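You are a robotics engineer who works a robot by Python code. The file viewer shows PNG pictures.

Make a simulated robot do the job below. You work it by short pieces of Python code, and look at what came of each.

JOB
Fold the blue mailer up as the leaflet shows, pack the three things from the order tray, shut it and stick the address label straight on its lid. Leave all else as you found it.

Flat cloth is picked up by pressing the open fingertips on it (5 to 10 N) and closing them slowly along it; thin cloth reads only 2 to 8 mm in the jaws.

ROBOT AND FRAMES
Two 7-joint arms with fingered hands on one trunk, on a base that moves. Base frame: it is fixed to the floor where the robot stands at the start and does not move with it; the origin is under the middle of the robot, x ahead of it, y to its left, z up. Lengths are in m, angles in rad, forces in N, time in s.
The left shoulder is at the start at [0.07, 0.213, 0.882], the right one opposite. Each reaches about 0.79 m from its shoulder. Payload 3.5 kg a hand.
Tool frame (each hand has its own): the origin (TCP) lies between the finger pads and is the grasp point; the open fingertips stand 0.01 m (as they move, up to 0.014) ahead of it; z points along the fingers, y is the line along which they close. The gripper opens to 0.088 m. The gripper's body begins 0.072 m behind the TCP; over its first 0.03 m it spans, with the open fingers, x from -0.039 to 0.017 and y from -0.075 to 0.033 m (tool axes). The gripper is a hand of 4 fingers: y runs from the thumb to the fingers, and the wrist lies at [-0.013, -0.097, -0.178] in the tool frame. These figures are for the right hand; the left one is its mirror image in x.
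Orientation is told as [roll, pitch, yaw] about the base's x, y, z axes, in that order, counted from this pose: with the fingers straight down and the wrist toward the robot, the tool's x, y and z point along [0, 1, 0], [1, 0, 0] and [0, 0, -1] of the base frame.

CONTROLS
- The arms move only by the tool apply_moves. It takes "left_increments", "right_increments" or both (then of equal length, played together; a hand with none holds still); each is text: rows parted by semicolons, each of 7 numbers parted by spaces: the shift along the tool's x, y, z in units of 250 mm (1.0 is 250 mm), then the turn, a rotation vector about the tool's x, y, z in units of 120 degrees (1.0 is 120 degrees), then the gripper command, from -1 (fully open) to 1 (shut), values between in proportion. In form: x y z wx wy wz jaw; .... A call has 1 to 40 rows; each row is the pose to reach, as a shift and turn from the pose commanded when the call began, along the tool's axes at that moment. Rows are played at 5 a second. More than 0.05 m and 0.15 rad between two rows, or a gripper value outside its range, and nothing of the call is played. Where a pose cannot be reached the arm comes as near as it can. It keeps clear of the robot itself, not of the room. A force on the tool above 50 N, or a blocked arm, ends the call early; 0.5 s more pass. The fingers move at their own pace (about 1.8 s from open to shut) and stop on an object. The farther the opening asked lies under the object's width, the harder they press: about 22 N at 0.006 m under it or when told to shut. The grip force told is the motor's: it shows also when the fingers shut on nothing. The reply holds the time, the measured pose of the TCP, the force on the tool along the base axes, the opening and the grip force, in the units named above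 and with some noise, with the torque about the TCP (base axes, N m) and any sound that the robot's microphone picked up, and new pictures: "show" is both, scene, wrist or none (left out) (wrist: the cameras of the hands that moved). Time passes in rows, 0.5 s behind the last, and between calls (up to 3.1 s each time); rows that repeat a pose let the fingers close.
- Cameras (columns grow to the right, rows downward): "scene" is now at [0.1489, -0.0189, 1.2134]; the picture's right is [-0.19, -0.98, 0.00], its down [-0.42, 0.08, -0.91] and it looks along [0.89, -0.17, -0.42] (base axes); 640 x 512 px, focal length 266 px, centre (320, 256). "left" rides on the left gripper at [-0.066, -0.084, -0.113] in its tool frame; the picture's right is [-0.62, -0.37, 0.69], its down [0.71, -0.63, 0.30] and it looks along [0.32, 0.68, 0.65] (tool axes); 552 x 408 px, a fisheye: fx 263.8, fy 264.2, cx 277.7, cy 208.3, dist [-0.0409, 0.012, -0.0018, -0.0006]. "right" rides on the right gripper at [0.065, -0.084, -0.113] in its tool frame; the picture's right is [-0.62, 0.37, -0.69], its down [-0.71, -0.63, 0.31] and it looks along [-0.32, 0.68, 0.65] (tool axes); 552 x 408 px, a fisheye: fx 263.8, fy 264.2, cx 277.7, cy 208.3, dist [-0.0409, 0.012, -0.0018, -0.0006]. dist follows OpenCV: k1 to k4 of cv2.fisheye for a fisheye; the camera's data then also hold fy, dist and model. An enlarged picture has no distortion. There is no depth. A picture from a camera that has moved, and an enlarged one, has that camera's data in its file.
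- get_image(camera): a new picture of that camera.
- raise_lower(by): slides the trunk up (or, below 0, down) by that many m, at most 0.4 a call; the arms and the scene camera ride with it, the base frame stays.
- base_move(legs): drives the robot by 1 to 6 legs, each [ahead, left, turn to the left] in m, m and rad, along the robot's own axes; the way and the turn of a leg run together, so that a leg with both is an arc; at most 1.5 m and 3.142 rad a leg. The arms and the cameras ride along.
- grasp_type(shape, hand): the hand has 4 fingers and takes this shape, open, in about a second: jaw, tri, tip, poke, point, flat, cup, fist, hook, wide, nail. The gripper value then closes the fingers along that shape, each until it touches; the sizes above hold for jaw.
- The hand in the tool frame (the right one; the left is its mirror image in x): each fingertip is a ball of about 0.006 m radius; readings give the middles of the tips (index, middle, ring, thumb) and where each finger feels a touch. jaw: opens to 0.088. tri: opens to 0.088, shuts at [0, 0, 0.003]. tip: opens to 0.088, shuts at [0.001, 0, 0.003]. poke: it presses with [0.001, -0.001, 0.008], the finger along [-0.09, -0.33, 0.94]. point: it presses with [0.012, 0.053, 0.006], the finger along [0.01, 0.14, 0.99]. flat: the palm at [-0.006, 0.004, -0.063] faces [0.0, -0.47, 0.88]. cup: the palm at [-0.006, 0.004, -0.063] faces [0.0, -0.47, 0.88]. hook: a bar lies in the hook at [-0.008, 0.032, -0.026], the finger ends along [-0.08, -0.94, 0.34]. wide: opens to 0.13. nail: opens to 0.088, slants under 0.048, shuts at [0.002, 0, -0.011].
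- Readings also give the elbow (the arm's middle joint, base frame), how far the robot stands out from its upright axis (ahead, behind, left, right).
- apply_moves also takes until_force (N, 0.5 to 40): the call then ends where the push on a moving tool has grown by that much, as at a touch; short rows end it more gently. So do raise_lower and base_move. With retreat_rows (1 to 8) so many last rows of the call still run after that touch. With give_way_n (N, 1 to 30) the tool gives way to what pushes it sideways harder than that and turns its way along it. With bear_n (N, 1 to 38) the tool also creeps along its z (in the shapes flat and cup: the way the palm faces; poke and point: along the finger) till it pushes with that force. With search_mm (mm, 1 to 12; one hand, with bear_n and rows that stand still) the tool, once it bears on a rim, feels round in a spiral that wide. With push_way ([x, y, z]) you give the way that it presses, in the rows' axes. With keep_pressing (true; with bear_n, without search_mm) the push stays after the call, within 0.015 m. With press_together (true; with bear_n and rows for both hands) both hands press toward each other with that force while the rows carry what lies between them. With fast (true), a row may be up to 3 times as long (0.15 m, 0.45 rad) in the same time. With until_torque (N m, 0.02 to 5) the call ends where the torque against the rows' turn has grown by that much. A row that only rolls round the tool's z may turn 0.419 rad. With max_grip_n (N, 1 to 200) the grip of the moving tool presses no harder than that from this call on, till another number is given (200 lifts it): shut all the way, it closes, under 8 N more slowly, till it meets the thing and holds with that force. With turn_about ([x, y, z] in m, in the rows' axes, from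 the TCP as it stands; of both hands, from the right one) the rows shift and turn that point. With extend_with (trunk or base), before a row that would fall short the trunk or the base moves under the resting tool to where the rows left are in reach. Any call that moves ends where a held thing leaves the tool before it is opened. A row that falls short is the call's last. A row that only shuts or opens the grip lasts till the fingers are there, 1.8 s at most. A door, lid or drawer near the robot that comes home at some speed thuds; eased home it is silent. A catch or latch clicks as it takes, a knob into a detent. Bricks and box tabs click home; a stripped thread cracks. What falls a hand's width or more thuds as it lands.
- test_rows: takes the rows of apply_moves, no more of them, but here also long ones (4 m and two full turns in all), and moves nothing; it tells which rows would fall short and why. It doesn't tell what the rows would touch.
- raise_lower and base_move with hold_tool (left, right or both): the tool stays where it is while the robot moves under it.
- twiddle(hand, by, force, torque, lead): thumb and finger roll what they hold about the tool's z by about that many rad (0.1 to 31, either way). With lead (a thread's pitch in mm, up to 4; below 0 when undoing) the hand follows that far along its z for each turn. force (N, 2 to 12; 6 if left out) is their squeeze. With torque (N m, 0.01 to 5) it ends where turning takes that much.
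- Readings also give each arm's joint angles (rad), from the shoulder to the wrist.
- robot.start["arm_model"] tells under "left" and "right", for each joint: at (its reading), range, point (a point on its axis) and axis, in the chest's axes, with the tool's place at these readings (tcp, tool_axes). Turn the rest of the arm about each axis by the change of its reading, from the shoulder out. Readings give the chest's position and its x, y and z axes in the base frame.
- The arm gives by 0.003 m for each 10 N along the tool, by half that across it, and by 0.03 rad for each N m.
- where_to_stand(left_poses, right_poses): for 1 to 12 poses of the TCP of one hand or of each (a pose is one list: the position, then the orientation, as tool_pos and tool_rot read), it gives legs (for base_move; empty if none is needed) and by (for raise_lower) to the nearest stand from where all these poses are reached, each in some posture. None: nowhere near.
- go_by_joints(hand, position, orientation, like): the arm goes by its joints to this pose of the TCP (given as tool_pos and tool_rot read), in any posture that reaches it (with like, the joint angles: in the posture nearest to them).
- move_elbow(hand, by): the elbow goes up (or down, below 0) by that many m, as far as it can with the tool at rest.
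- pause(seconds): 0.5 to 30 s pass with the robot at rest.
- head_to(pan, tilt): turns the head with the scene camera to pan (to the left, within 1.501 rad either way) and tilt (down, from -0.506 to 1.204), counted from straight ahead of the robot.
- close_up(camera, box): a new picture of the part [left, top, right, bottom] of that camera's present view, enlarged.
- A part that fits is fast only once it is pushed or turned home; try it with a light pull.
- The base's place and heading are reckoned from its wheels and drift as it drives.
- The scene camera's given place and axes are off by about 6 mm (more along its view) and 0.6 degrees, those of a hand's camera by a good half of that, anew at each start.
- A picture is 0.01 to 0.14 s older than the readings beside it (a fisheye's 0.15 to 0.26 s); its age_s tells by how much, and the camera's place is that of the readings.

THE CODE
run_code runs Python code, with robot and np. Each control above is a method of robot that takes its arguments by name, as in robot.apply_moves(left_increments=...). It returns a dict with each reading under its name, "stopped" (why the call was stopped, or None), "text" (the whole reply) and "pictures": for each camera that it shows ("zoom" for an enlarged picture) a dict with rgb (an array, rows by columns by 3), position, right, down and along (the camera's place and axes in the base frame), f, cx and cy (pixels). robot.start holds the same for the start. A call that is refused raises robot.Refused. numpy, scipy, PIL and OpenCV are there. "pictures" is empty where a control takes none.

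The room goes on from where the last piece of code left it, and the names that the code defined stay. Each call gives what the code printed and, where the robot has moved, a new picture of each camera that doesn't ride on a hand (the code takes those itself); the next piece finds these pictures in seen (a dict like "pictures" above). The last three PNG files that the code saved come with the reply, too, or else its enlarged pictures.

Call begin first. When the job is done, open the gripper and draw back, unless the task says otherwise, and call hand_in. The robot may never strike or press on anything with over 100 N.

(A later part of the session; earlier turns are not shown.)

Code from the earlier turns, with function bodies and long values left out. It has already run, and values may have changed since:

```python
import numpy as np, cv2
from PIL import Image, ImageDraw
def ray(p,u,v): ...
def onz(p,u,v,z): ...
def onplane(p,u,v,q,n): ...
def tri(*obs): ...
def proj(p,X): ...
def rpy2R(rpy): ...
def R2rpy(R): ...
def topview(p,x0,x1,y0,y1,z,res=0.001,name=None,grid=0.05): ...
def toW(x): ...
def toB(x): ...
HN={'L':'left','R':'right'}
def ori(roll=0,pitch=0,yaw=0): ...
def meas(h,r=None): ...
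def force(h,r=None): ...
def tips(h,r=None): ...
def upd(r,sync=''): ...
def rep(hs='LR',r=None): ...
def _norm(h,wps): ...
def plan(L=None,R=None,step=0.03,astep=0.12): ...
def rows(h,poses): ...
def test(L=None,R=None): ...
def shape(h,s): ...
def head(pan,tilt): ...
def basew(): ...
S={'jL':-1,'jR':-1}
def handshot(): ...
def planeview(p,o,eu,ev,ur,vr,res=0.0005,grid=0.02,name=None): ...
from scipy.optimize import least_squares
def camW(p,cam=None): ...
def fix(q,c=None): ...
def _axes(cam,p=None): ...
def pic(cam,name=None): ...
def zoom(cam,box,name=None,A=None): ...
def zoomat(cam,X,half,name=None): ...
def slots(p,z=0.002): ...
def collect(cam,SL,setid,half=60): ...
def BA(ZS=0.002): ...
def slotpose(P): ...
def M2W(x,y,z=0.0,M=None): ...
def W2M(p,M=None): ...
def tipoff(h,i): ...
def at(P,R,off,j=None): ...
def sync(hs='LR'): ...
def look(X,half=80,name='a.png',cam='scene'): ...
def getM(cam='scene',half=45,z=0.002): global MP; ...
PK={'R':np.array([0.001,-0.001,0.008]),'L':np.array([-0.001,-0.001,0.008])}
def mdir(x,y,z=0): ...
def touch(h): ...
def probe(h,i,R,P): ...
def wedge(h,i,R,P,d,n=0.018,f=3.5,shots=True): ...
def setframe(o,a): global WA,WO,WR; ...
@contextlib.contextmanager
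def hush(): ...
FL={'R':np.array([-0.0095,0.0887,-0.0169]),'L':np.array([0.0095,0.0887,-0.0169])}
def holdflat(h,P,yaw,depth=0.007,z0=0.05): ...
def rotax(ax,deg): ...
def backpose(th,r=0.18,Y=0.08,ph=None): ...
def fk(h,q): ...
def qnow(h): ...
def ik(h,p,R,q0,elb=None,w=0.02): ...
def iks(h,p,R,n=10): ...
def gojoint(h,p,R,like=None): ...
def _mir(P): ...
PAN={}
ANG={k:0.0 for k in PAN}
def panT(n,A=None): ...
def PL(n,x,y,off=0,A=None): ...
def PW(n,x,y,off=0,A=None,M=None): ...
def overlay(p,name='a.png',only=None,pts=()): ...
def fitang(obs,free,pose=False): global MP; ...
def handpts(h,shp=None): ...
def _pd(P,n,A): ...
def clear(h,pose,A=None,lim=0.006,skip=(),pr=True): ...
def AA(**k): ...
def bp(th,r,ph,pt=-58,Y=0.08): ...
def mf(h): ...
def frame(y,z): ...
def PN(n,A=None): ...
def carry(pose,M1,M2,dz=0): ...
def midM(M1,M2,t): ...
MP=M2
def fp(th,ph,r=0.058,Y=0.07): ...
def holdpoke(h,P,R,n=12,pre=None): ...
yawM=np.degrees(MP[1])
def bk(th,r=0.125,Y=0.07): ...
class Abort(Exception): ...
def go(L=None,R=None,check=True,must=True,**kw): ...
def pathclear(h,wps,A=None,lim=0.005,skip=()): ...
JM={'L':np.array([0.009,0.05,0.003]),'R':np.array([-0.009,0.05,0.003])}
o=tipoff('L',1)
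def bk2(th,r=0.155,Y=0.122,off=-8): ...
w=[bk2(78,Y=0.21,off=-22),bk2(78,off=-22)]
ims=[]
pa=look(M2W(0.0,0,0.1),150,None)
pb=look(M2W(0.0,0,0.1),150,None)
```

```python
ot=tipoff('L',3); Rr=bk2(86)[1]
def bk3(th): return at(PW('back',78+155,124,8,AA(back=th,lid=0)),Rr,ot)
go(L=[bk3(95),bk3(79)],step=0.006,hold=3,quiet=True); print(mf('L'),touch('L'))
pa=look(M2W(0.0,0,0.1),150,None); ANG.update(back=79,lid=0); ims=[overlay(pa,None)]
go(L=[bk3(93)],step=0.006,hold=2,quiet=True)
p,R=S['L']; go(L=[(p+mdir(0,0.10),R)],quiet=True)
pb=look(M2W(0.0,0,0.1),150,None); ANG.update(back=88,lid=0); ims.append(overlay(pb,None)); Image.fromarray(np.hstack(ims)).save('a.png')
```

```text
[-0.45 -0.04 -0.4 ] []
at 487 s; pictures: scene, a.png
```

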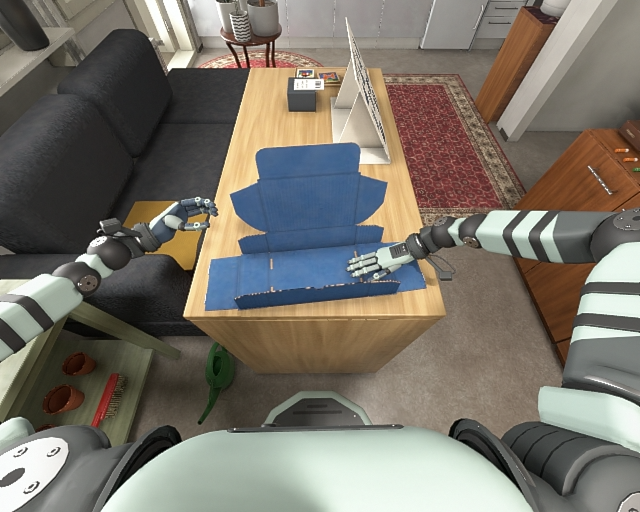

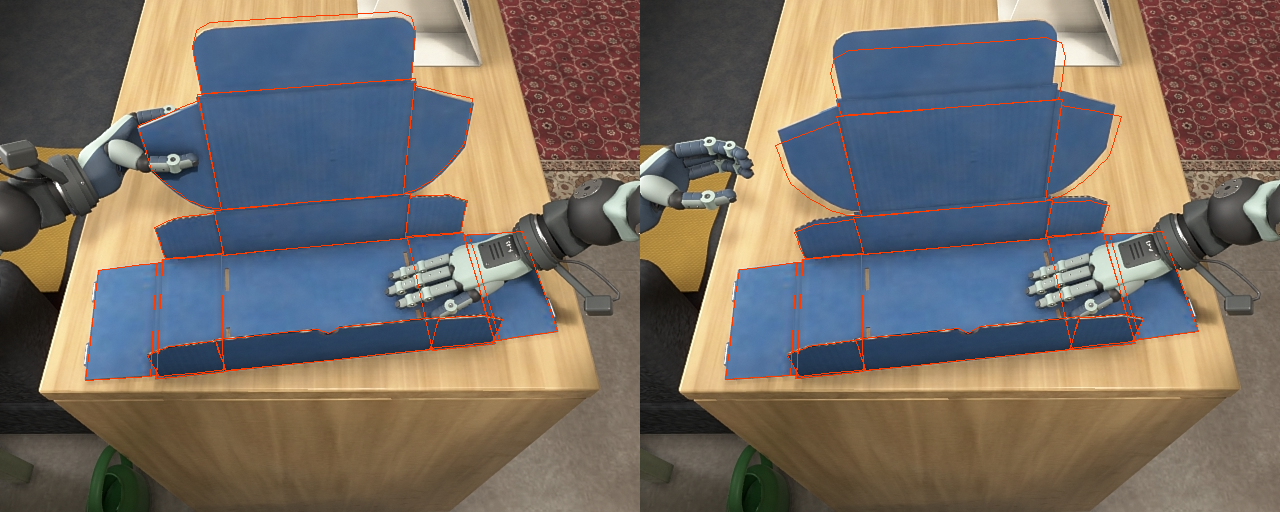

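```python
ANG.update(back=83,lid=0,front=94,flL=0,flR=0)
go(L=[([0.10,0.30,0.10],ori(0,-30,-80),-1)],quiet=True); shape('L','point'); sync('L'); PT={'L':tipoff('L',0)}; print(S['r']['left_fingertips'])
def earp(h,n,th,yaw,r=0.052,z=0.03,off=-8,pt=-30):
    sg=1 if h=='L' else -1; fx=-1 if n[1]=='f' else 1
    return at(PW(n,fx*(78+z*1000),sg*(117+r*1000),off,AA(**{n:th})),ori(0,pt,yawM+sg*yaw),PT[h])
fe=[(-15,-60),(0,-60),(30,-65),(60,-75),(90,-88),(110,-95),(126,-100)]
be=[(-15,-100),(0,-100),(30,-100),(60,-95),(90,-88),(110,-80),(126,-75)]
for t,y in fe: print(t,end=''); clear('L',earp('L','efL',t,y),AA(efL=max(t,0)),lim=0.004)
for t,y in be: print(t,end=''); clear('L',earp('L','ebL',t,y),AA(efL=95,ebL=max(t,0)),lim=0.004)
s0=earp('L','efL',-20,-60); w=[(s0[0]+[0,0.06,0.09],s0[1]),s0]
pathclear('L',w); test(L=w+[earp('L','efL',*a) for a in fe])
```

```text
[[-0.0113, 0.05, 0.0026], [0.0081, -0.0061, -0.0473], [0.0208, -0.0075, -0.0517], [-0.0147, 0.0259, -0.0228]]
-15{}
0{'tip0:efL': -1, 'dip0:efL': 4}
30{'tip0:efL': -1}
60{'tip0:efL': -1}
90{'tip0:efL': -1}
110{'tip0:efL': -1}
126{'tip0:efL': -1}
-15{}
0{'tip0:ebL': -1, 'dip0:ebL': 0, 'pip0:ebL': 0}
30{'tip0:ebL': -1}
60{'tip0:ebL': -1}
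90{'tip0:ebL': -1}
110{'tip0:ebL': -1}
126{'tip0:ebL': -1}
L path of 17 {}
every row is in reach
left fingertips at the last pose, as now bent (base frame): [[0.894, 0.497, 0.909], [0.968, 0.484, 0.925], [0.973, 0.472, 0.927], [0.926, 0.504, 0.919]]
at 494 s; pictures: scene
```

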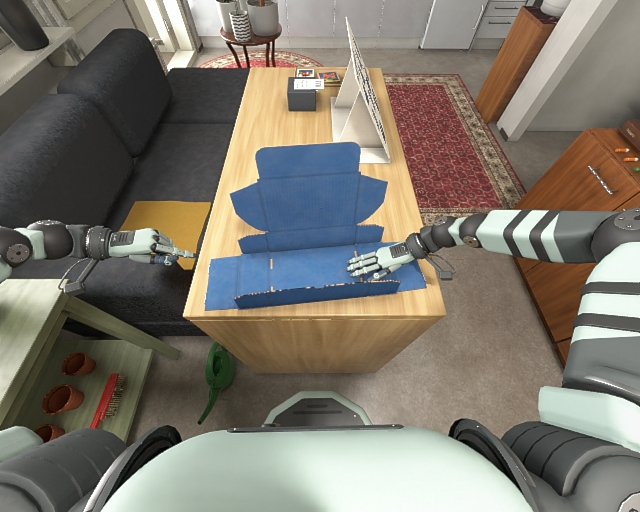

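```python
go(L=w,quiet=True)
go(L=[earp('L','efL',*a) for a in fe[:4]],step=0.006,hold=3,quiet=True); print(mf('L'),touch('L'))
go(L=[earp('L','efL',*a) for a in fe[4:]],step=0.005,hold=10,quiet=True); print(mf('L'),touch('L'))
ANG['efL']=126; pa=look(M2W(0,0.1,0.03),70,None); ims=[overlay(pa,None,['base','front','efL','ebL'])]
go(L=[earp('L','efL',*a) for a in [(100,-92),(70,-85)]],step=0.008,hold=1,quiet=True)
ANG['efL']=95; pb=look(M2W(0,0.1,0.03),70,None); ims.append(overlay(pb,None,['base','front','efL','ebL'])); Image.fromarray(np.hstack(ims)).save('a.png')
```

```text
[-2.69  2.26  0.77] [[-0.0315, 0.1405, 0.0331], None, None, None]
[-3.45  6.59  1.32] [None, None, [0.0186, 0.1281, 0.0395], None]
at 509 s; pictures: scene, a.png
```

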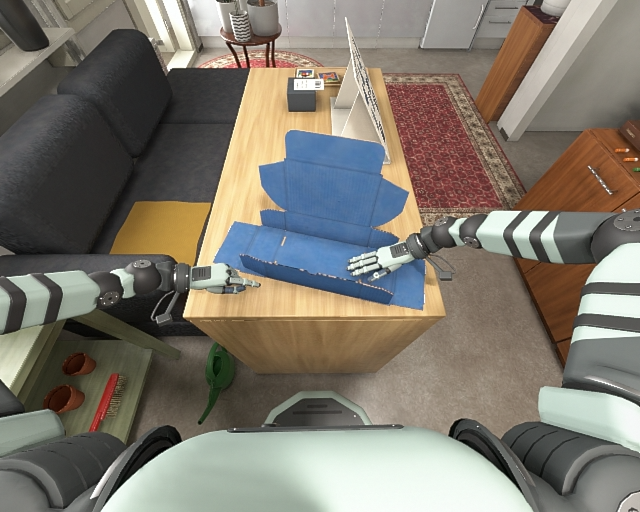

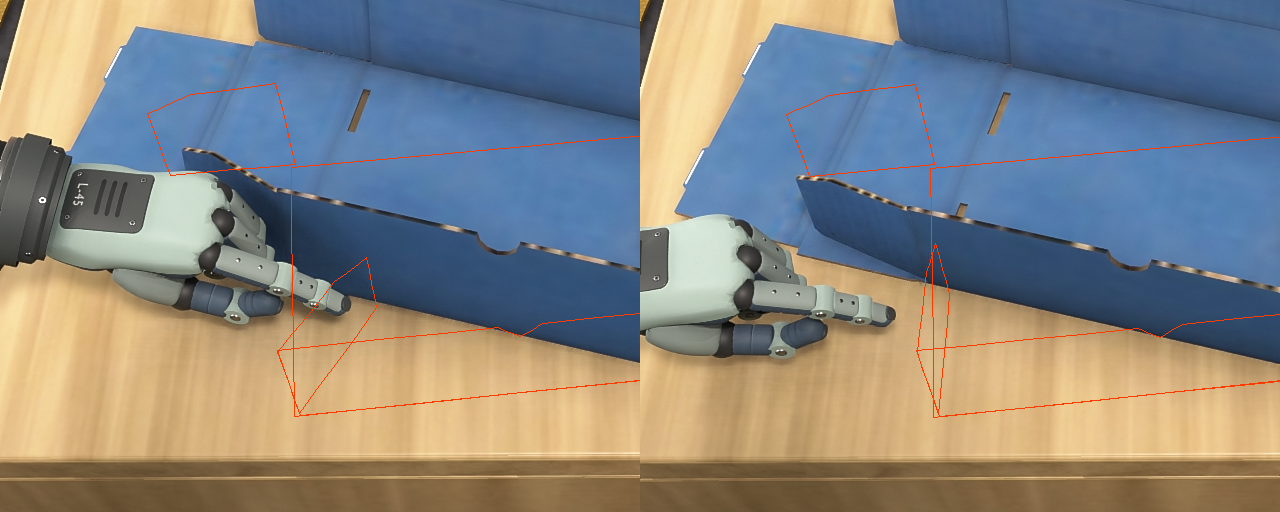

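```python
sync(); p,R=S['L']; q,Q=S['R']
go(L=[(p+[-0.01,0.02,0.0],R),(p+[-0.01,0.14,0.10],R)],R=[(q+[0,0,0.02],Q),(q+[0.01,-0.06,0.13],Q)],quiet=True)
upd(robot.base_move(legs=[[-0.05,0,0]])); upd(robot.raise_lower(by=0.03)); sync(); print(basew())
pb=look([0.14,0,0.08],150,'a.png')
```

```text
(array([-0.3853,  0.0014,  0.3487]), np.float64(-0.0014118940623865724))
at 515 s; pictures: scene, a.png
```

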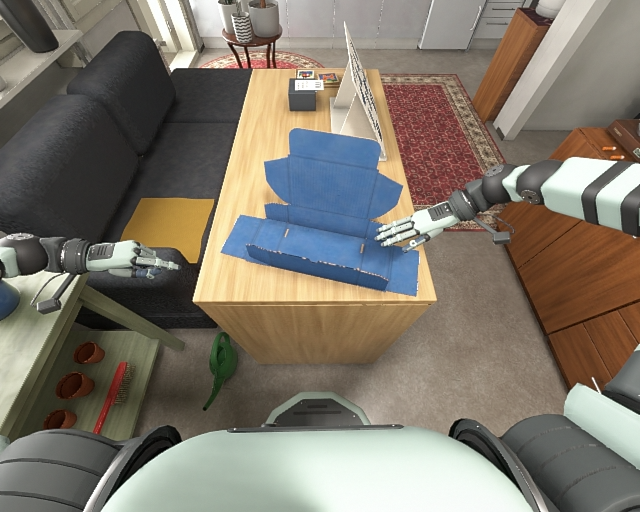

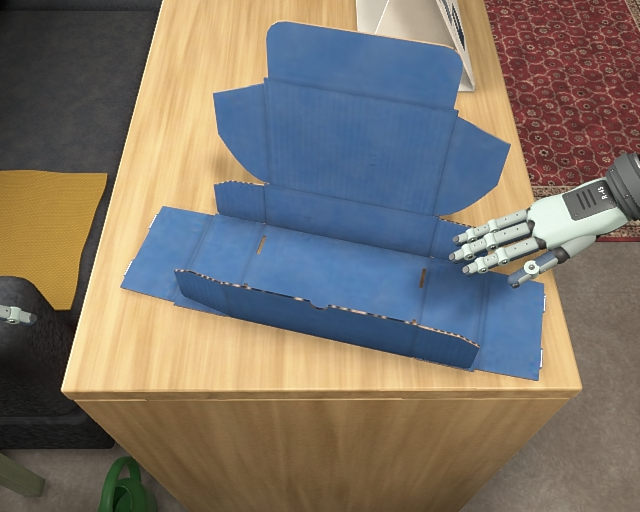

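```python
lib11=r'''
from scipy.ndimage import map_coordinates, distance_transform_edt
def _edgepts(names,ds=6):
    out=[]
    for n in names:
        V=np.array(PAN[n][3],float); V=np.vstack([V,V[:1]])
        for i in range(len(V)-1):
            k=max(1,int(np.linalg.norm(V[i+1]-V[i])/ds))
            for t in (np.arange(k)+0.5)/k: out.append((n,V[i]+(V[i+1]-V[i])*t))
    return out
def _world(E,A,M,off=-0.0007):
    T={n:panT(n,A) for n in set(e[0] for e in E)}
    P=np.array([T[n][0]@[v[0]/1000,v[1]/1000,0.002+off]+T[n][1] for n,v in E]); c,a=M
    return np.c_[c[0]+P[:,0]*np.cos(a)-P[:,1]*np.sin(a),c[1]+P[:,0]*np.sin(a)+P[:,1]*np.cos(a),P[:,2]],P
def _visible(p,E,A,M):
    W,P=_world(E,A,M); o=W2M(p['position'],M); vis=np.ones(len(E),bool)
    for n in PAN:
        R,t=panT(n,A); ol=R.T@(o-t); Pl=(P-t)@R; s=(0.001-ol[2])/(Pl[:,2]-ol[2]+1e-12); H=ol+(Pl-ol)*s[:,None]; L=np.linalg.norm(Pl-ol,axis=1)
        poly=np.array(PAN[n][3],np.float32)
        for i in np.where((s>0)&((1-s)*L>0.004))[0]:
            if E[i][0]!=n and cv2.pointPolygonTest(poly,(float(H[i,0]*1000),float(H[i,1]*1000)),False)>0: vis[i]=False
    for h in 'LR':
        q,Rr=meas(h); d=W-p['position']; L=np.linalg.norm(d,axis=1); d=d/L[:,None]
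        sp=[(q+Rr@x,r) for nm,x,r in handpts(h)]; wr=sp[-3][0]; el=toW(S['r'][HN[h]+'_elbow']); sp+=[(wr+(el-wr)*t,0.045) for t in np.linspace(0,1,8)]
        for c,r in sp:
            v=c-p['position']; s=d@v
            if np.linalg.norm(v)>0.05: vis&=~((s>0)&(s<L)&(np.linalg.norm(v-d*s[:,None],axis=1)<r+0.003))
    uv=proj(p,W); Hh,Ww=p['rgb'].shape[:2]
    return vis&(uv[:,0]>3)&(uv[:,0]<Ww-4)&(uv[:,1]>3)&(uv[:,1]<Hh-4)
def autofit(ps,free=(),pose=True,scales=(8,4,2),pr=True):
    global MP
    if isinstance(ps,dict): ps=[ps]
    free=list(free); E0=_edgepts(list(PAN)); DT=[]
    for p in ps:
        g=cv2.GaussianBlur(p['rgb'],(0,0),1.0); e=cv2.Canny(g,25,60)>0
        a=p['rgb'].astype(int); blue=cv2.dilate(((a[...,2]-a[...,0])>12).astype(np.uint8),np.ones((7,7)))>0
        DT.append(distance_transform_edt(~(e&blue)))
    def un(v):
        A=dict(ANG); A.update(dict(zip(free,v))); return A,((v[-3:-1]/1000,np.radians(v[-1])) if pose else MP)
    v=np.array([ANG[k] for k in free]+([MP[0][0]*1000,MP[0][1]*1000,np.degrees(MP[1])] if pose else []),float)
    for sc in scales:
        A,M=un(v); Es=[[e for e,k in zip(E0,_visible(p,E0,A,M)) if k] for p in ps]; v0=v.copy()
        def f(x):
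            A,M=un(x); r=[]
            for p,E,D in zip(ps,Es,DT):
                uv=proj(p,_world(E,A,M)[0])-0.5; r.append(map_coordinates(D,[uv[:,1],uv[:,0]],order=1,mode='nearest'))
            return np.concatenate(r+[(x-v0)*0.05])
        s=least_squares(lambda d:f(v0+d-10),np.full(len(v),10.),loss='cauchy',f_scale=sc,diff_step=0.03,max_nfev=25); v=v0+s.x-10
    A,M=un(v); ANG.update({k:float(x) for k,x in A.items()}); MP=M
    if pr: print('fit',{k:round(ANG[k],1) for k in free},MP[0],np.degrees(MP[1]).round(1),'inl',(s.fun<2).mean().round(2))
'''
open('lib.py','a').write(lib11); exec(lib11)
ANG.update(efL=15)
fitang([(pb,'iL',-72,272,121,287),(pb,'iL',72,272,163,207),(pb,'iR',-72,-272,539,379),(pb,'iR',72,-272,545,284)],[],pose=True)
import time; t=time.time(); autofit(pb,['back','lid','front','efL','tuck']); print(time.time()-t); overlay(pb)
```

```text
{} [ 0.149  -0.0163] -14.6 px 1.1
fit {'back': 85.1, 'lid': -5.3, 'front': 96.8, 'efL': 11.0, 'tuck': 8.3} [ 0.1473 -0.0153] -14.8 inl 0.58
3.7568938732147217
at 515 s; pictures: a.png
```

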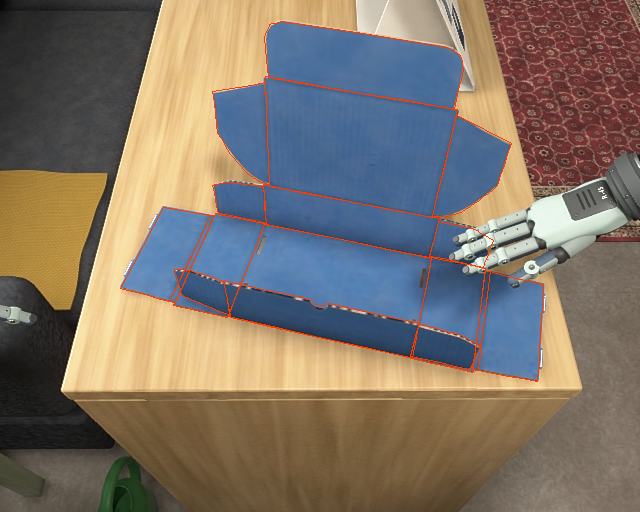

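```python
ANG.update(tuck=0,lid=-3,back=84,front=95); yawM=np.degrees(MP[1])
go(R=[([0.08,-0.18,0.16],ori(0,0,20))],quiet=True); shape('R','jaw'); go(R=[(None,None,0.0)],hold=3,quiet=True)
def wallgrip(Y=0.04,z=0.052):
    G=PW('front',-78-z*1000,Y*1000,-1); return G,rotax([0,0,1],np.degrees(MP[1]))@ori(0,-(ANG['front']-90),0)
G,RG=wallgrip(); w=[(G+[0,0,0.08],RG),(G,RG)]
assert not pathclear('R',w,lim=0.003)
go(R=w[:1],quiet=True); sync('R'); go(R=w[1:],step=0.01,until_force=4,quiet=True)
go(R=[(None,None,0.7)],hold=1,quiet=True); go(R=[(None,None,1)],hold=4,max_grip_n=18); print(touch('R'))
M1=MP; g0=tuple(S['R']); M2=(np.array([0.047,0.0]),0.0)
go(R=[carry(g0,M1,midM(M1,M2,t),0.001) for t in (0.25,0.5,0.75,1)],step=0.005,astep=0.03,until_force=6)
MP=M2; pb=look([0.05,0,0.08],160,None); autofit(pb,['back','front']); overlay(pb)
```

```text
R path of 21 {}
 | right_touch: [[0.0053, 0.0007, 0.0018], [-0.0087, -0.0006, 0.0025], [-0.0235, -0.0005, -0.0005], [0.0013, -0.0024, 0.0014]]
 | right joints allow a turn about the tool's z of: [0.0, -3.316]
R p [0.0868 0.0412 0.0535] rpy [  0.1  -5.1 -14.8] F [-0.5 -0.   0.1] gap 0.001 gf 17.9 err [ 1.3 -1.1 -0.4] elb [-0.08 -0.09  0.43]
[[-0.0721, 0.0446, 0.0518], [-0.0734, 0.0306, 0.0509], [-0.0735, 0.0158, 0.0539], [-0.0752, 0.0406, 0.0519]]
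 | right_touch: [[0.0064, 0.0009, 0.0018], [-0.0077, -0.0006, 0.0024], [-0.0219, -0.0007, 0.0], [0.0001, -0.0024, 0.002]]
 | right joints allow a turn about the tool's z of: [0.0, -3.142]
R p [-0.025   0.0393  0.0555] rpy [-0.2 -4.9  0.2] F [-0.6  0.3  0.3] gap 0.0011 gf 17.9 err [ 2.4 -0.7  0.6] elb [-0.08 -0.08  0.44]
fit {'back': 85.0, 'front': 92.2} [ 0.0458 -0.005 ] -4.8 inl 0.43
at 536 s; pictures: scene, a.png
```

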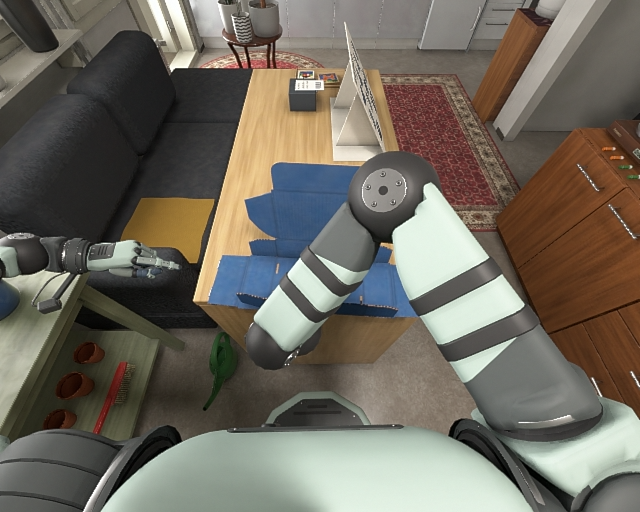

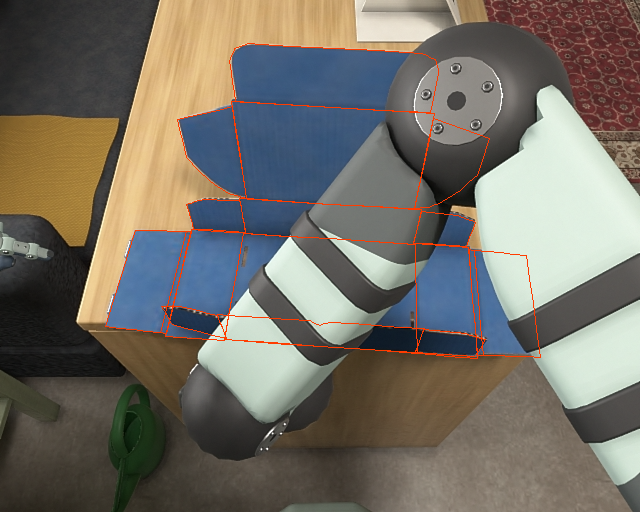

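```python
M1=MP; g0=tuple(S['R']); M2=(np.array([0.046,0.0]),np.radians(1.0))
go(R=[carry(g0,M1,M2)],step=0.004,astep=0.02,quiet=True); MP=M2
p,R=S['R']; go(R=[(p-[0,0,0.001],rotax([0,0,1],-4)@R)],quiet=True)
go(R=[(None,None,0.1)],hold=4,quiet=True)
p,R=S['R']; go(R=[(p+[0,0,0.07],R),([0.0,-0.10,0.15],ori(0,0,45)),([0.02,-0.22,0.15],ori(0,0,75))])
shape('R','poke')
pb=look([0.05,0,0.08],160,None); autofit(pb,['back','front','efL']); overlay(pb)
```

```text
| right joints allow a turn about the tool's z of: [5.061, -2.094]
R p [ 0.0221 -0.2207  0.1517] rpy [ 0.2 -0.2 74.9] F [ 0.9 -0.   0.1] gap 0.0389 gf 0.0 err [ 2.1 -0.7  1.7] elb [-0.22 -0.48  0.43]
fit {'back': 85.6, 'front': 91.9, 'efL': 11.4} [ 0.0423 -0.0063] -2.2 inl 0.55
at 546 s; pictures: scene, a.png
```

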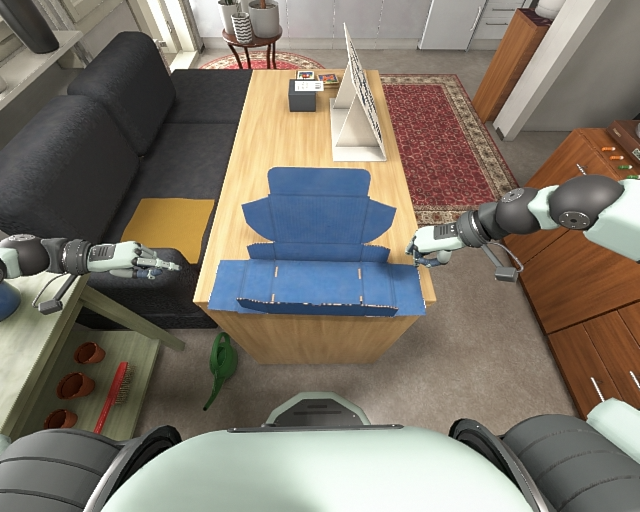

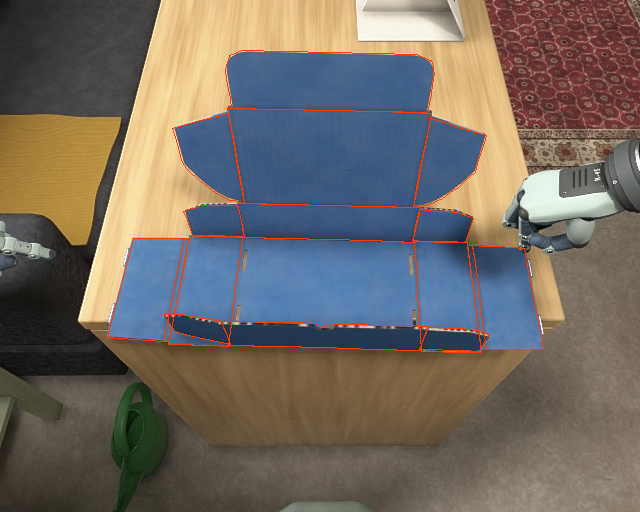

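```python
yawM=np.degrees(MP[1]); RH=ori(0,0,yawM+85); PH=M2W(0.008,0.022)
sync(); pre=[at(PH+[0,0,0.10],RH,PK['R'])]
pathclear('R',pre+[at(PH+[0,0,0.015],RH,PK['R'])])
holdpoke('R',PH,RH,20,pre)
s0=earp('L','efL',-12,-60); w=[(s0[0]+[0,0.06,0.09],s0[1]),s0]
assert not pathclear('L',w,lim=0.003)
go(L=w,quiet=True)
go(L=[earp('L','efL',*a) for a in fe[1:4]],step=0.005,hold=3,quiet=True); print(mf('L'),touch('L'),mf('R'))
ANG['efL']=60; pb=look(M2W(0,0.05,0.04),120,None); autofit(pb,['front','efL']); overlay(pb)
```

```text
R path of 23 {}
hold [[0.0054, 0.0268, 0.0046], None, None, None] [-0.96  2.54 15.54]
L path of 15 {}
Traceback (most recent call last):
  File "code69", line 8, in <module>
    go(L=[earp('L','efL',*a) for a in fe[1:4]],step=0.005,hold=3,quiet=True); print(mf('L'),touch('L'),mf('R'))
    ~~^^^^^^^^^^^^^^^^^^^^^^^^^^^^^^^^^^^^^^^^^^^^^^^^^^^^^^^^^^^^^^^^^^^^^^
Abort: left hand would fall short: row 2, 3 (row 2: joint 1 at its end (1 is at the shoulder); short by 0.008 m and 0.017 rad; another posture of the arm reaches the last pose; with extend_with the robot looks for a place from which the rows are in reach) of 3
at 558 s; pictures: scene
```

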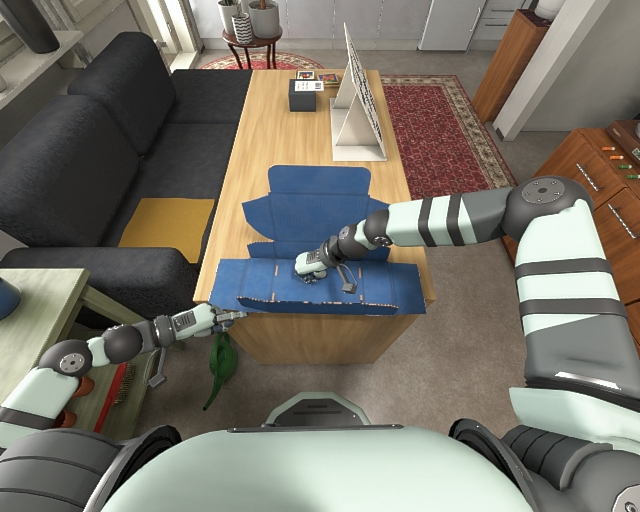

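```python
print(qnow('L')); rep('L')
for q,e in iks('L',*S['L'],8): print(q.round(2),e.round(2))
for q,e in iks('L',*earp('L','efL',126,-100)[:2],8): print('end',q.round(2),e.round(2))
upd(robot.move_elbow(hand='left',by=0.12)); rep('L'); print(qnow('L'))
test(L=[earp('L','efL',*a) for a in fe[1:]])
```

```text
[ 2.613  2.189  0.204  2.096  0.771 -0.293 -2.545]
 | right_touch: [[0.004, 0.0032, 0.008], -, -, -]
 | left joints allow a turn about the tool's z of: [0.349, -1.745]
L p [-0.0552  0.2074  0.0103] rpy [  0.1 -29.8 -62.2] F [ 1.4 -0.3  0.2] gap 0.0 gf 0.0 err [ 2.3 -0.9  0.4] elb [-0.39  0.46  0.19]
[ 2.56  1.83 -0.08  2.11  0.26 -0.36 -2.41] [-0.34  0.5   0.27]
[ 1.92  1.12 -0.07  2.09 -0.73 -0.31 -2.13] [-0.19  0.48  0.36]
[ 1.73  1.46  0.44  2.11 -0.24 -0.36 -2.27] [-0.27  0.51  0.33]
end [ 1.62  0.61  0.41  1.39 -0.73 -0.9  -1.77] [-0.07  0.37  0.33]
 | right_touch: [[0.0042, 0.0043, 0.0092], -, -, -]
L p [-0.0568  0.2087  0.0101] rpy [  0.6 -29.7 -62.6] F [ 0.6 -1.  -0.6] gap 0.0 gf 0.1 err [0.7 0.4 0.2] elb [-0.32  0.51  0.31]
[ 2.841  1.642 -0.531  2.124 -0.012 -0.358 -2.335]
left hand would fall short: row 2, 3, 4, 5, 6 (row 2: joint 1 at its end (1 is at the shoulder); short by 0.008 m and 0.017 rad; another posture of the arm reaches the last pose; with extend_with the robot looks for a place from which the rows are in reach)
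left fingertips at the last pose, as now bent (base frame): [[0.885, 0.557, 0.913], [0.959, 0.533, 0.926], [0.963, 0.52, 0.929], [0.92, 0.558, 0.92]]
at 559 s; pictures: scene
```

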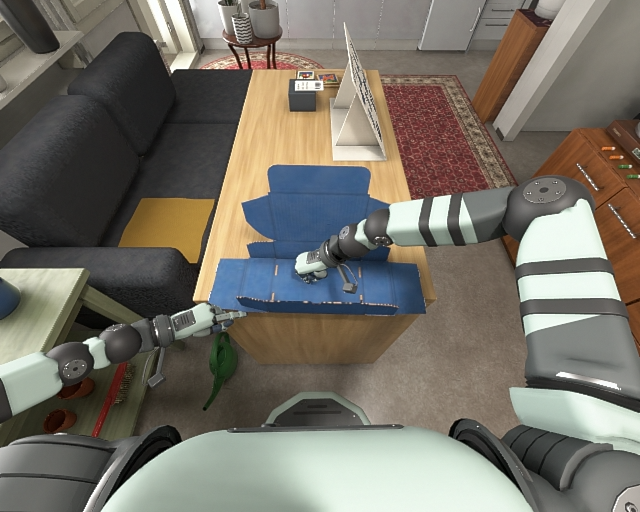

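```python
sync('L'); p,R=S['L']; go(L=[(p+[-0.01,0.04,0.03],R),(p+[-0.01,0.07,0.10],R)],quiet=True)
p,R=S['L']; q,e,ea,pts=ik('L',p+[0.03,0,0],R,np.array([1.6,1.0,0.4,2.1,-0.5,-0.3,-2.0]),elb=np.array([-0.15,0.45,0.33])); print(q,e,pts[3])
gojoint('L',p+[0.03,0,0],R,q); print(qnow('L'))
test(L=[s0]+[earp('L','efL',*a) for a in fe[1:]])
```

```text
[ 2.4398  0.8615 -0.665   2.0786 -1.0608 -0.4984 -1.8064] 2.5571961642021086e-05 [-0.1864  0.448   0.4694]
 | right_touch: [[0.0039, 0.0042, 0.0086], -, -, -]
L p [-0.0365  0.2773  0.1101] rpy [  0.6 -29.9 -62.6] F [0.8 0.5 0.8] gap 0.0 gf 0.1 err [-0.3 -0.2  0.4] elb [-0.21  0.45  0.47]
[ 2.452  0.857 -0.681  2.091 -1.066 -0.501 -1.813]
every row is in reach
left fingertips at the last pose, as now bent (base frame): [[0.884, 0.559, 0.914], [0.958, 0.535, 0.926], [0.961, 0.521, 0.93], [0.919, 0.56, 0.921]]
at 562 s; pictures: scene
```

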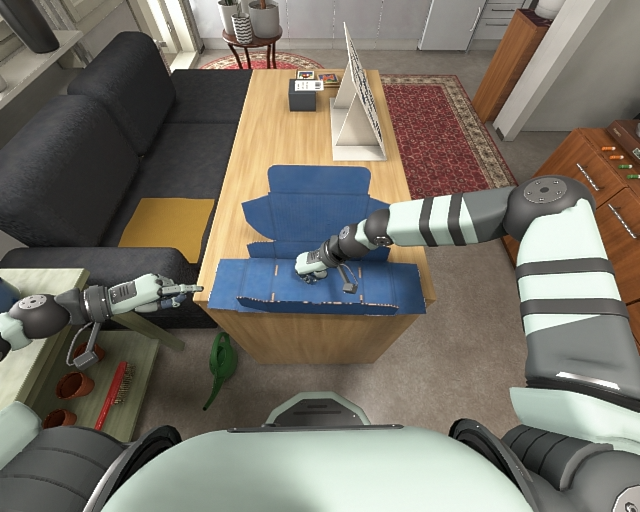

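```python
w=[(s0[0]+[-0.005,0.03,0.06],s0[1]),s0]
assert not pathclear('L',w,lim=0.003)
go(L=w,quiet=True)
go(L=[earp('L','efL',*a) for a in fe[1:4]],step=0.005,hold=3,quiet=True); print(mf('L'),touch('L'),mf('R'))
ANG['efL']=60; pb=look(M2W(0,0.05,0.04),120,None); autofit(pb,['front','efL']); overlay(pb)
```

```text
L path of 10 {}
[-1.02  0.89 -0.52] [[-0.029, 0.1436, 0.036], None, None, None] [-2.4  -1.79 20.74]
fit {'front': 91.9, 'efL': 63.0} [ 0.043  -0.0055] -2.4 inl 0.48
at 569 s; pictures: scene, a.png
```

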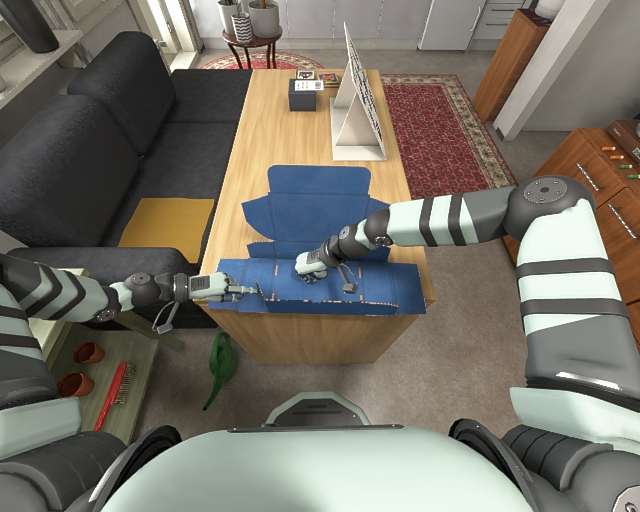

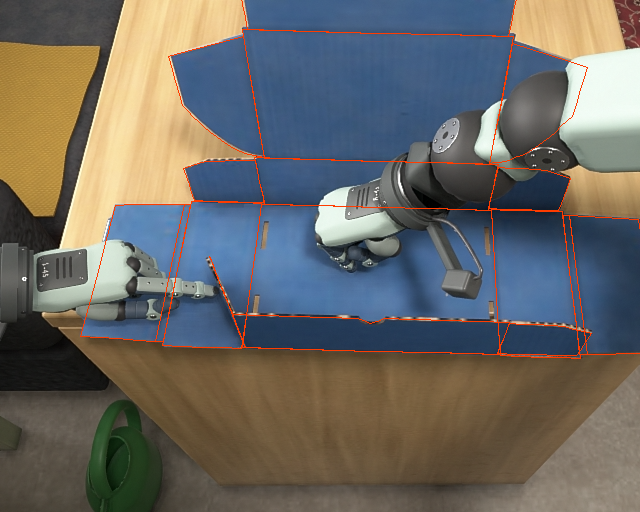

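```python
go(L=[earp('L','efL',*a) for a in [(90,-88),(110,-95),(124,-100)]],step=0.005,hold=10,quiet=True); print(mf('L'),touch('L'))
ANG['efL']=126; pa=look(M2W(0,0.07,0.03),80,None); autofit(pa,['efL']); ims=[overlay(pa,None,['base','front','efL','ebL'])]
go(L=[earp('L','efL',*a) for a in [(100,-92),(70,-85)]],step=0.008,hold=1,quiet=True)
ANG['efL']=95; pb=look(M2W(0,0.07,0.03),80,None); autofit(pb,['efL','front']); ims.append(overlay(pb,None,['base','front','efL','ebL'])); Image.fromarray(np.hstack(ims)).save('a.png')
```

```text
[0.59 0.7  0.22] [[-0.0353, 0.0879, 0.0334], None, None, None]
fit {'efL': 127.8} [ 0.0425 -0.0057] -2.5 inl 0.53
fit {'efL': 96.3, 'front': 91.6} [ 0.0426 -0.0033] -2.5 inl 0.5
at 577 s; pictures: scene, a.png
```

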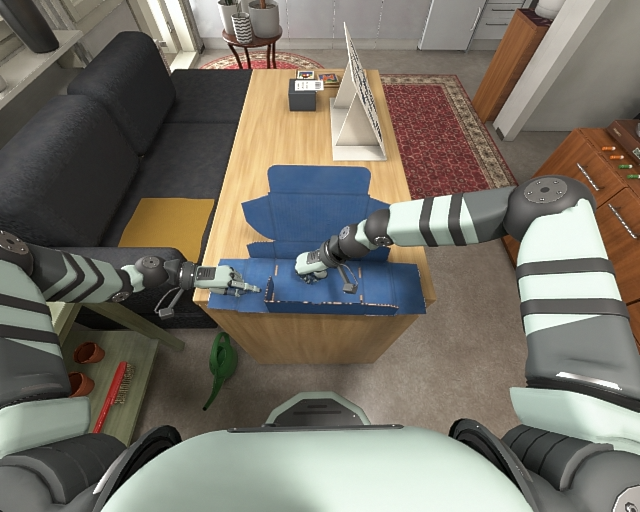

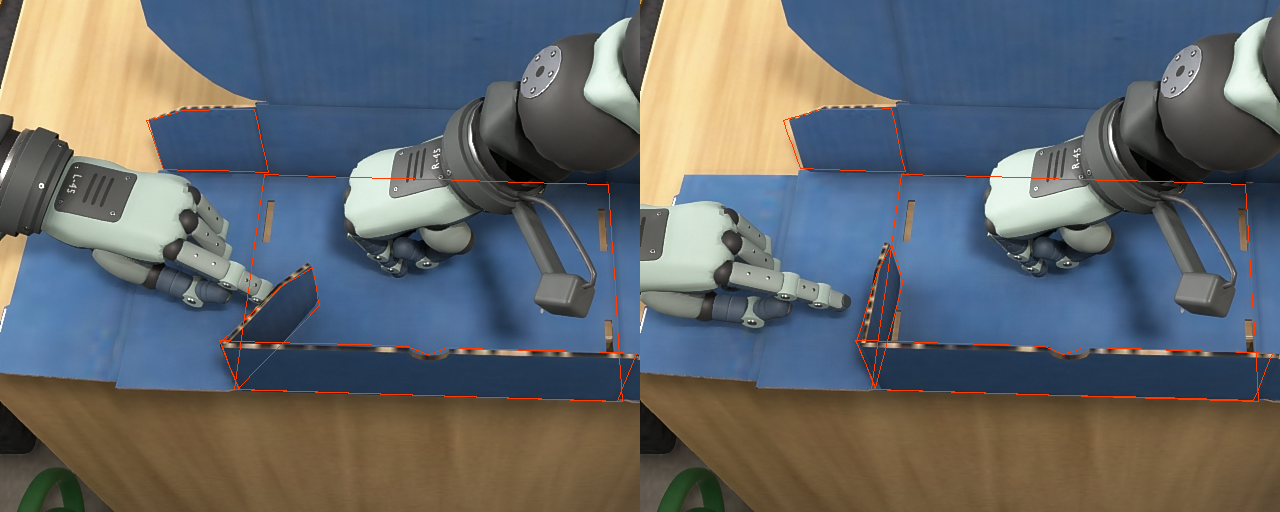

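```python
MP=(np.array([0.0426,-0.005]),np.radians(-2.5)); yawM=-2.5
be=[(-15,-98),(0,-100),(30,-100),(60,-95),(90,-88),(110,-80),(124,-75)]
p,R=S['L']; s0=earp('L','ebL',*be[0]); w=[(p+[0,0.07,0.01],R),(s0[0]+[0,0.055,0.005],s0[1]),s0]
assert not pathclear('L',w,lim=0.003)
test(L=w+[earp('L','ebL',*a) for a in be[1:]])
go(L=w,quiet=True,step=0.02)
go(L=[earp('L','ebL',*a) for a in be[1:4]],step=0.005,hold=3,quiet=True); print(mf('L'),touch('L'),mf('R'))
ANG.update(ebL=60,back=92); pb=look(M2W(0,0.05,0.06),120,None); autofit(pb,['back','ebL']); overlay(pb)
```

```text
L path of 19 {}
left hand would fall short: row 3, 4, 5 (row 3: the arm would meet the robot's body; short by 0.04 m and 0.052 rad; another posture of the arm reaches the last pose; with extend_with the robot looks for a place from which the rows are in reach)
left fingertips at the last pose, as now bent (base frame): [[0.894, 0.495, 0.92], [0.971, 0.504, 0.932], [0.98, 0.494, 0.935], [0.926, 0.511, 0.926]]
Traceback (most recent call last):
  File "code74", line 6, in <module>
    go(L=w,quiet=True,step=0.02)
    ~~^^^^^^^^^^^^^^^^^^^^^^^^^^
Abort: left hand would fall short: row 5, 6 (row 5: the arm would meet the robot's body; short by 0.039 m and 0.07 rad; the last pose is in reach with the trunk moved by -0.1 m; with extend_with the robot looks for a place from which the rows are in reach) of 6
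at 577 s; pictures: scene
```

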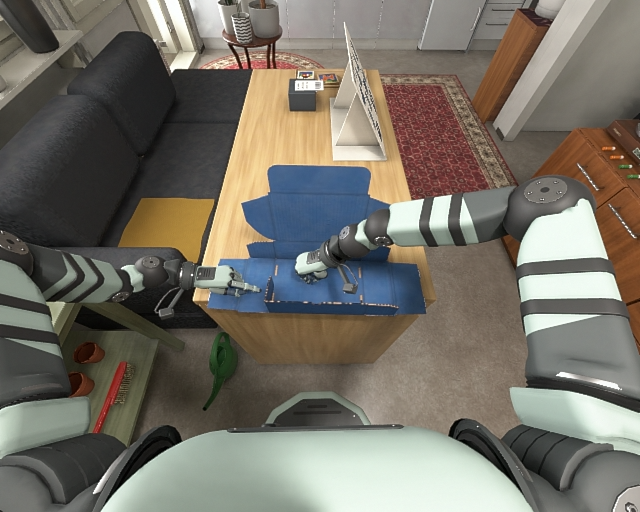

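```python
upd(robot.raise_lower(by=-0.12,hold_tool='both')); rep(); sync()
go(R=[(None,)],hold=5,bear_n=20,keep_pressing=True,quiet=True); print(mf('R'))
be=[(-15,-93),(0,-95),(30,-95),(60,-92),(90,-88),(110,-80),(124,-75)]
p,R=S['L']; s0=earp('L','ebL',*be[0],r=0.056); w=[(p+[0,0.07,0.01],R),(s0[0]+[0,0.04,0.005],s0[1]),s0]
pathclear('L',w,lim=0.003)
test(L=w+[earp('L','ebL',*a) for a in be[1:]])
```

```text
| right_touch: [[0.0042, 0.0046, 0.0095], -, -, -]
L p [0.0273 0.1832 0.0071] rpy [ -0.3 -30.4 -87.2] F [-0.1 -0.5 -0.3] gap 0.0 gf 0.0 err [ 0.3  0.3 -0.6] elb [-0.14  0.41  0.34]
R p [0.0519 0.0145 0.0116] rpy [-0.2 -0.9 83. ] F [-3.  -1.  21.5] gap 0.0 gf 0.1 err [-0.4 -4.  -0.2] elb [-0.08 -0.32  0.32]
[-3.91 -1.15 21.44]
L path of 18 {}
every row is in reach
left fingertips at the last pose, as now bent (base frame): [[0.894, 0.496, 0.919], [0.971, 0.505, 0.932], [0.98, 0.495, 0.935], [0.926, 0.512, 0.926]]
at 581 s; pictures: scene
```

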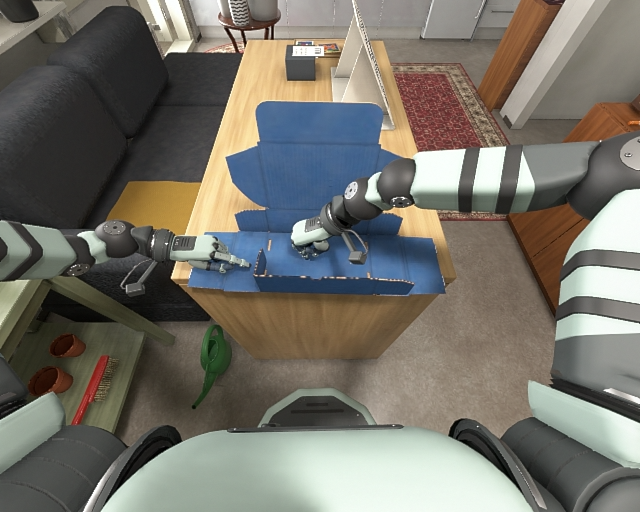

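```python
go(L=w,quiet=True,step=0.02)
go(L=[earp('L','ebL',*a,r=0.055) for a in be[1:4]],step=0.005,hold=3,quiet=True); print(mf('L'),touch('L'),mf('R'))
ANG.update(ebL=60,back=92); pb=look(M2W(0,0.05,0.06),130,None); autofit(pb,['back','ebL']); overlay(pb)
```

```text
[ 0.67  0.85 -0.26] [[0.0297, 0.1459, 0.0385], None, None, None] [-3.9  -1.84 21.83]
fit {'back': 94.6, 'ebL': 59.7} [ 0.0433 -0.0048] -2.4 inl 0.45
at 589 s; pictures: scene, a.png
```

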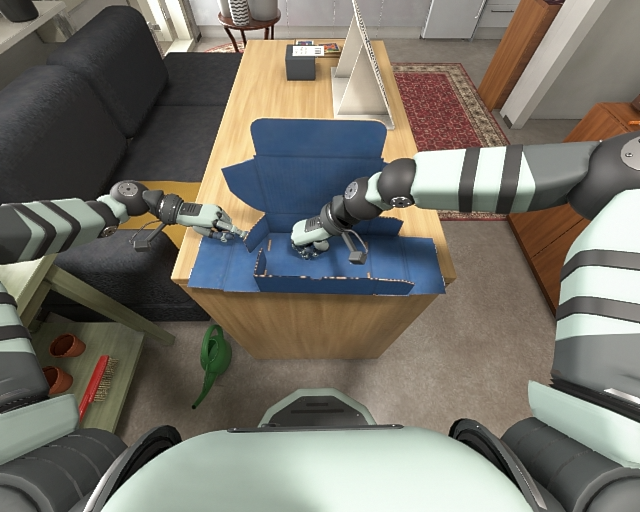

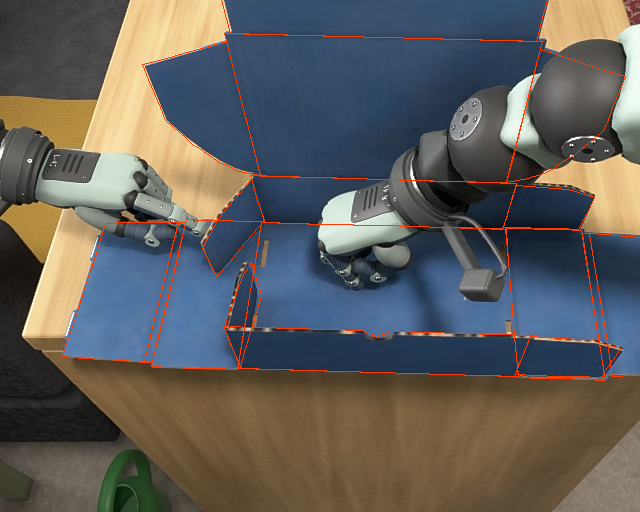

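```python
ANG['back']=92
go(L=[earp('L','ebL',*a,r=0.05) for a in [(90,-88),(110,-82),(125,-78)]],step=0.005,hold=10,quiet=True); print(mf('L'),touch('L'))
ANG['ebL']=126; pa=look(M2W(0,0.07,0.03),90,None); autofit(pa,['ebL','back']); ims=[overlay(pa,None,['base','front','efL','ebL'])]
go(L=[earp('L','ebL',*a,r=0.05) for a in [(100,-85),(70,-88)]],step=0.008,hold=1,quiet=True)
p,R=S['L']; go(L=[(p+[0,0.04,0.01],R),(p+[0,0.10,0.10],R)],quiet=True)
ANG['ebL']=95; pb=look(M2W(0,0.07,0.03),90,None); autofit(pb,['ebL','back','efL','front']); ims.append(overlay(pb,None,['base','front','efL','ebL'])); Image.fromarray(np.hstack(ims)).save('a.png')
```

```text
[-0.18  0.74  0.18] [[0.0371, 0.0884, 0.0318], None, None, None]
fit {'ebL': 137.6, 'back': 116.4} [ 0.0433 -0.0038] -2.5 inl 0.38
fit {'ebL': 84.4, 'back': 128.9, 'efL': 96.9, 'front': 91.7} [ 0.0435 -0.0024] -2.6 inl 0.43
at 598 s; pictures: scene, a.png
```

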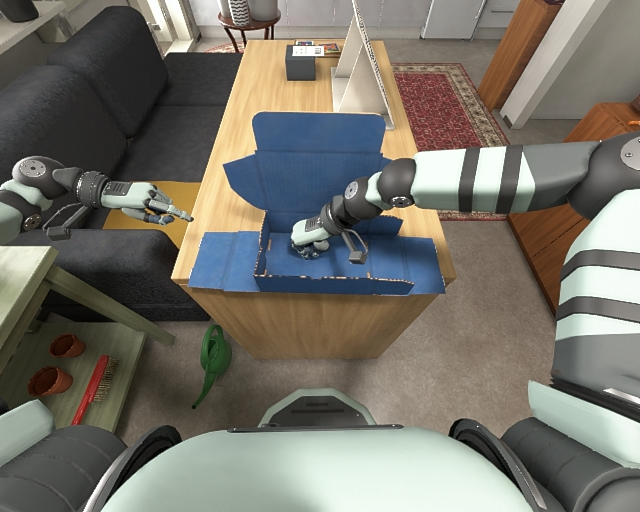

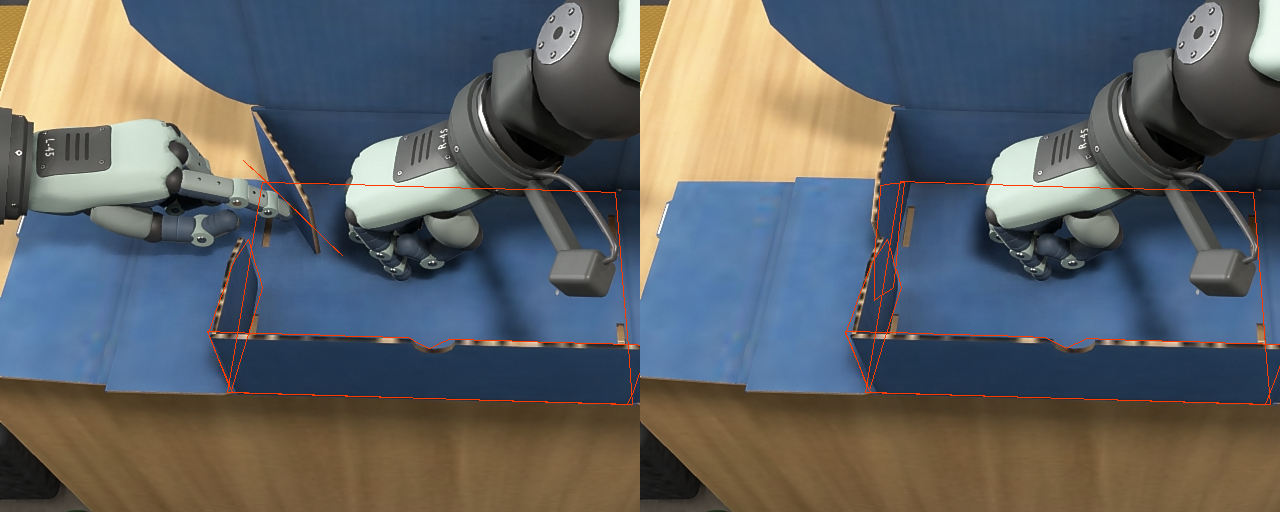

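```python
lib11=lib11.replace("loss='cauchy',f_scale=sc,diff_step=0.03,max_nfev=25)","loss='cauchy',f_scale=sc,diff_step=0.03,max_nfev=25,bounds=(10-sc*0.75,10+sc*0.75))"); exec(lib11); open('lib.py','a').write(lib11)
ANG.update(back=91,ebL=95,efL=97,front=92); MP=(np.array([0.0433,-0.0045]),np.radians(-2.5))
sync('R'); p,R=S['R']; w=[(p+[0,0,0.02],R),(p+[0,-0.01,0.10],R),(p+[-0.03,-0.25,0.10],ori(0,-20,75))]
assert not [k for k in pathclear('R',w,lim=0.003) if 'tip0' not in k]
go(R=w,quiet=True); shape('R','point'); shape('L','poke'); sync(); PT['R']=tipoff('R',0)
pb=look(M2W(0,0,0.08),165,None); autofit(pb,['ebL','back','efL','front']); overlay(pb)
yawM=np.degrees(MP[1]); RH=ori(0,0,yawM-85); PH=M2W(0.006,-0.022)
pre=[at(PH+[0,0.2,0.13],RH,PK['L']),at(PH+[0,0,0.11],RH,PK['L'])]
assert not pathclear('L',pre+[at(PH+[0,0,0.015],RH,PK['L'])],lim=0.003)
holdpoke('L',PH,RH,20,pre)
s0=earp('R','efR',-15,-60); w=[(s0[0]+[0,-0.05,0.07],s0[1]),s0]
pathclear('R',w,lim=0.003); test(R=w+[earp('R','efR',*a) for a in fe[1:]]); print(qnow('R'))
```

```text
R path of 25 {}
fit {'ebL': 89.5, 'back': 91.7, 'efL': 94.4, 'front': 91.8} [ 0.0435 -0.0055] -2.5 inl 0.53
L path of 30 {}
hold [[0.0029, -0.0245, 0.0026], None, None, None] [-0.96 -2.44 15.92]
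R path of 13 {}
every row is in reach
right fingertips at the last pose, as now bent (base frame): [[0.701, 0.534, 0.911], [0.636, 0.493, 0.923], [0.636, 0.48, 0.927], [0.668, 0.527, 0.917]]
[ 2.388  1.41   0.902  2.014  0.717 -0.705 -1.902]
at 615 s; pictures: scene, a.png
```

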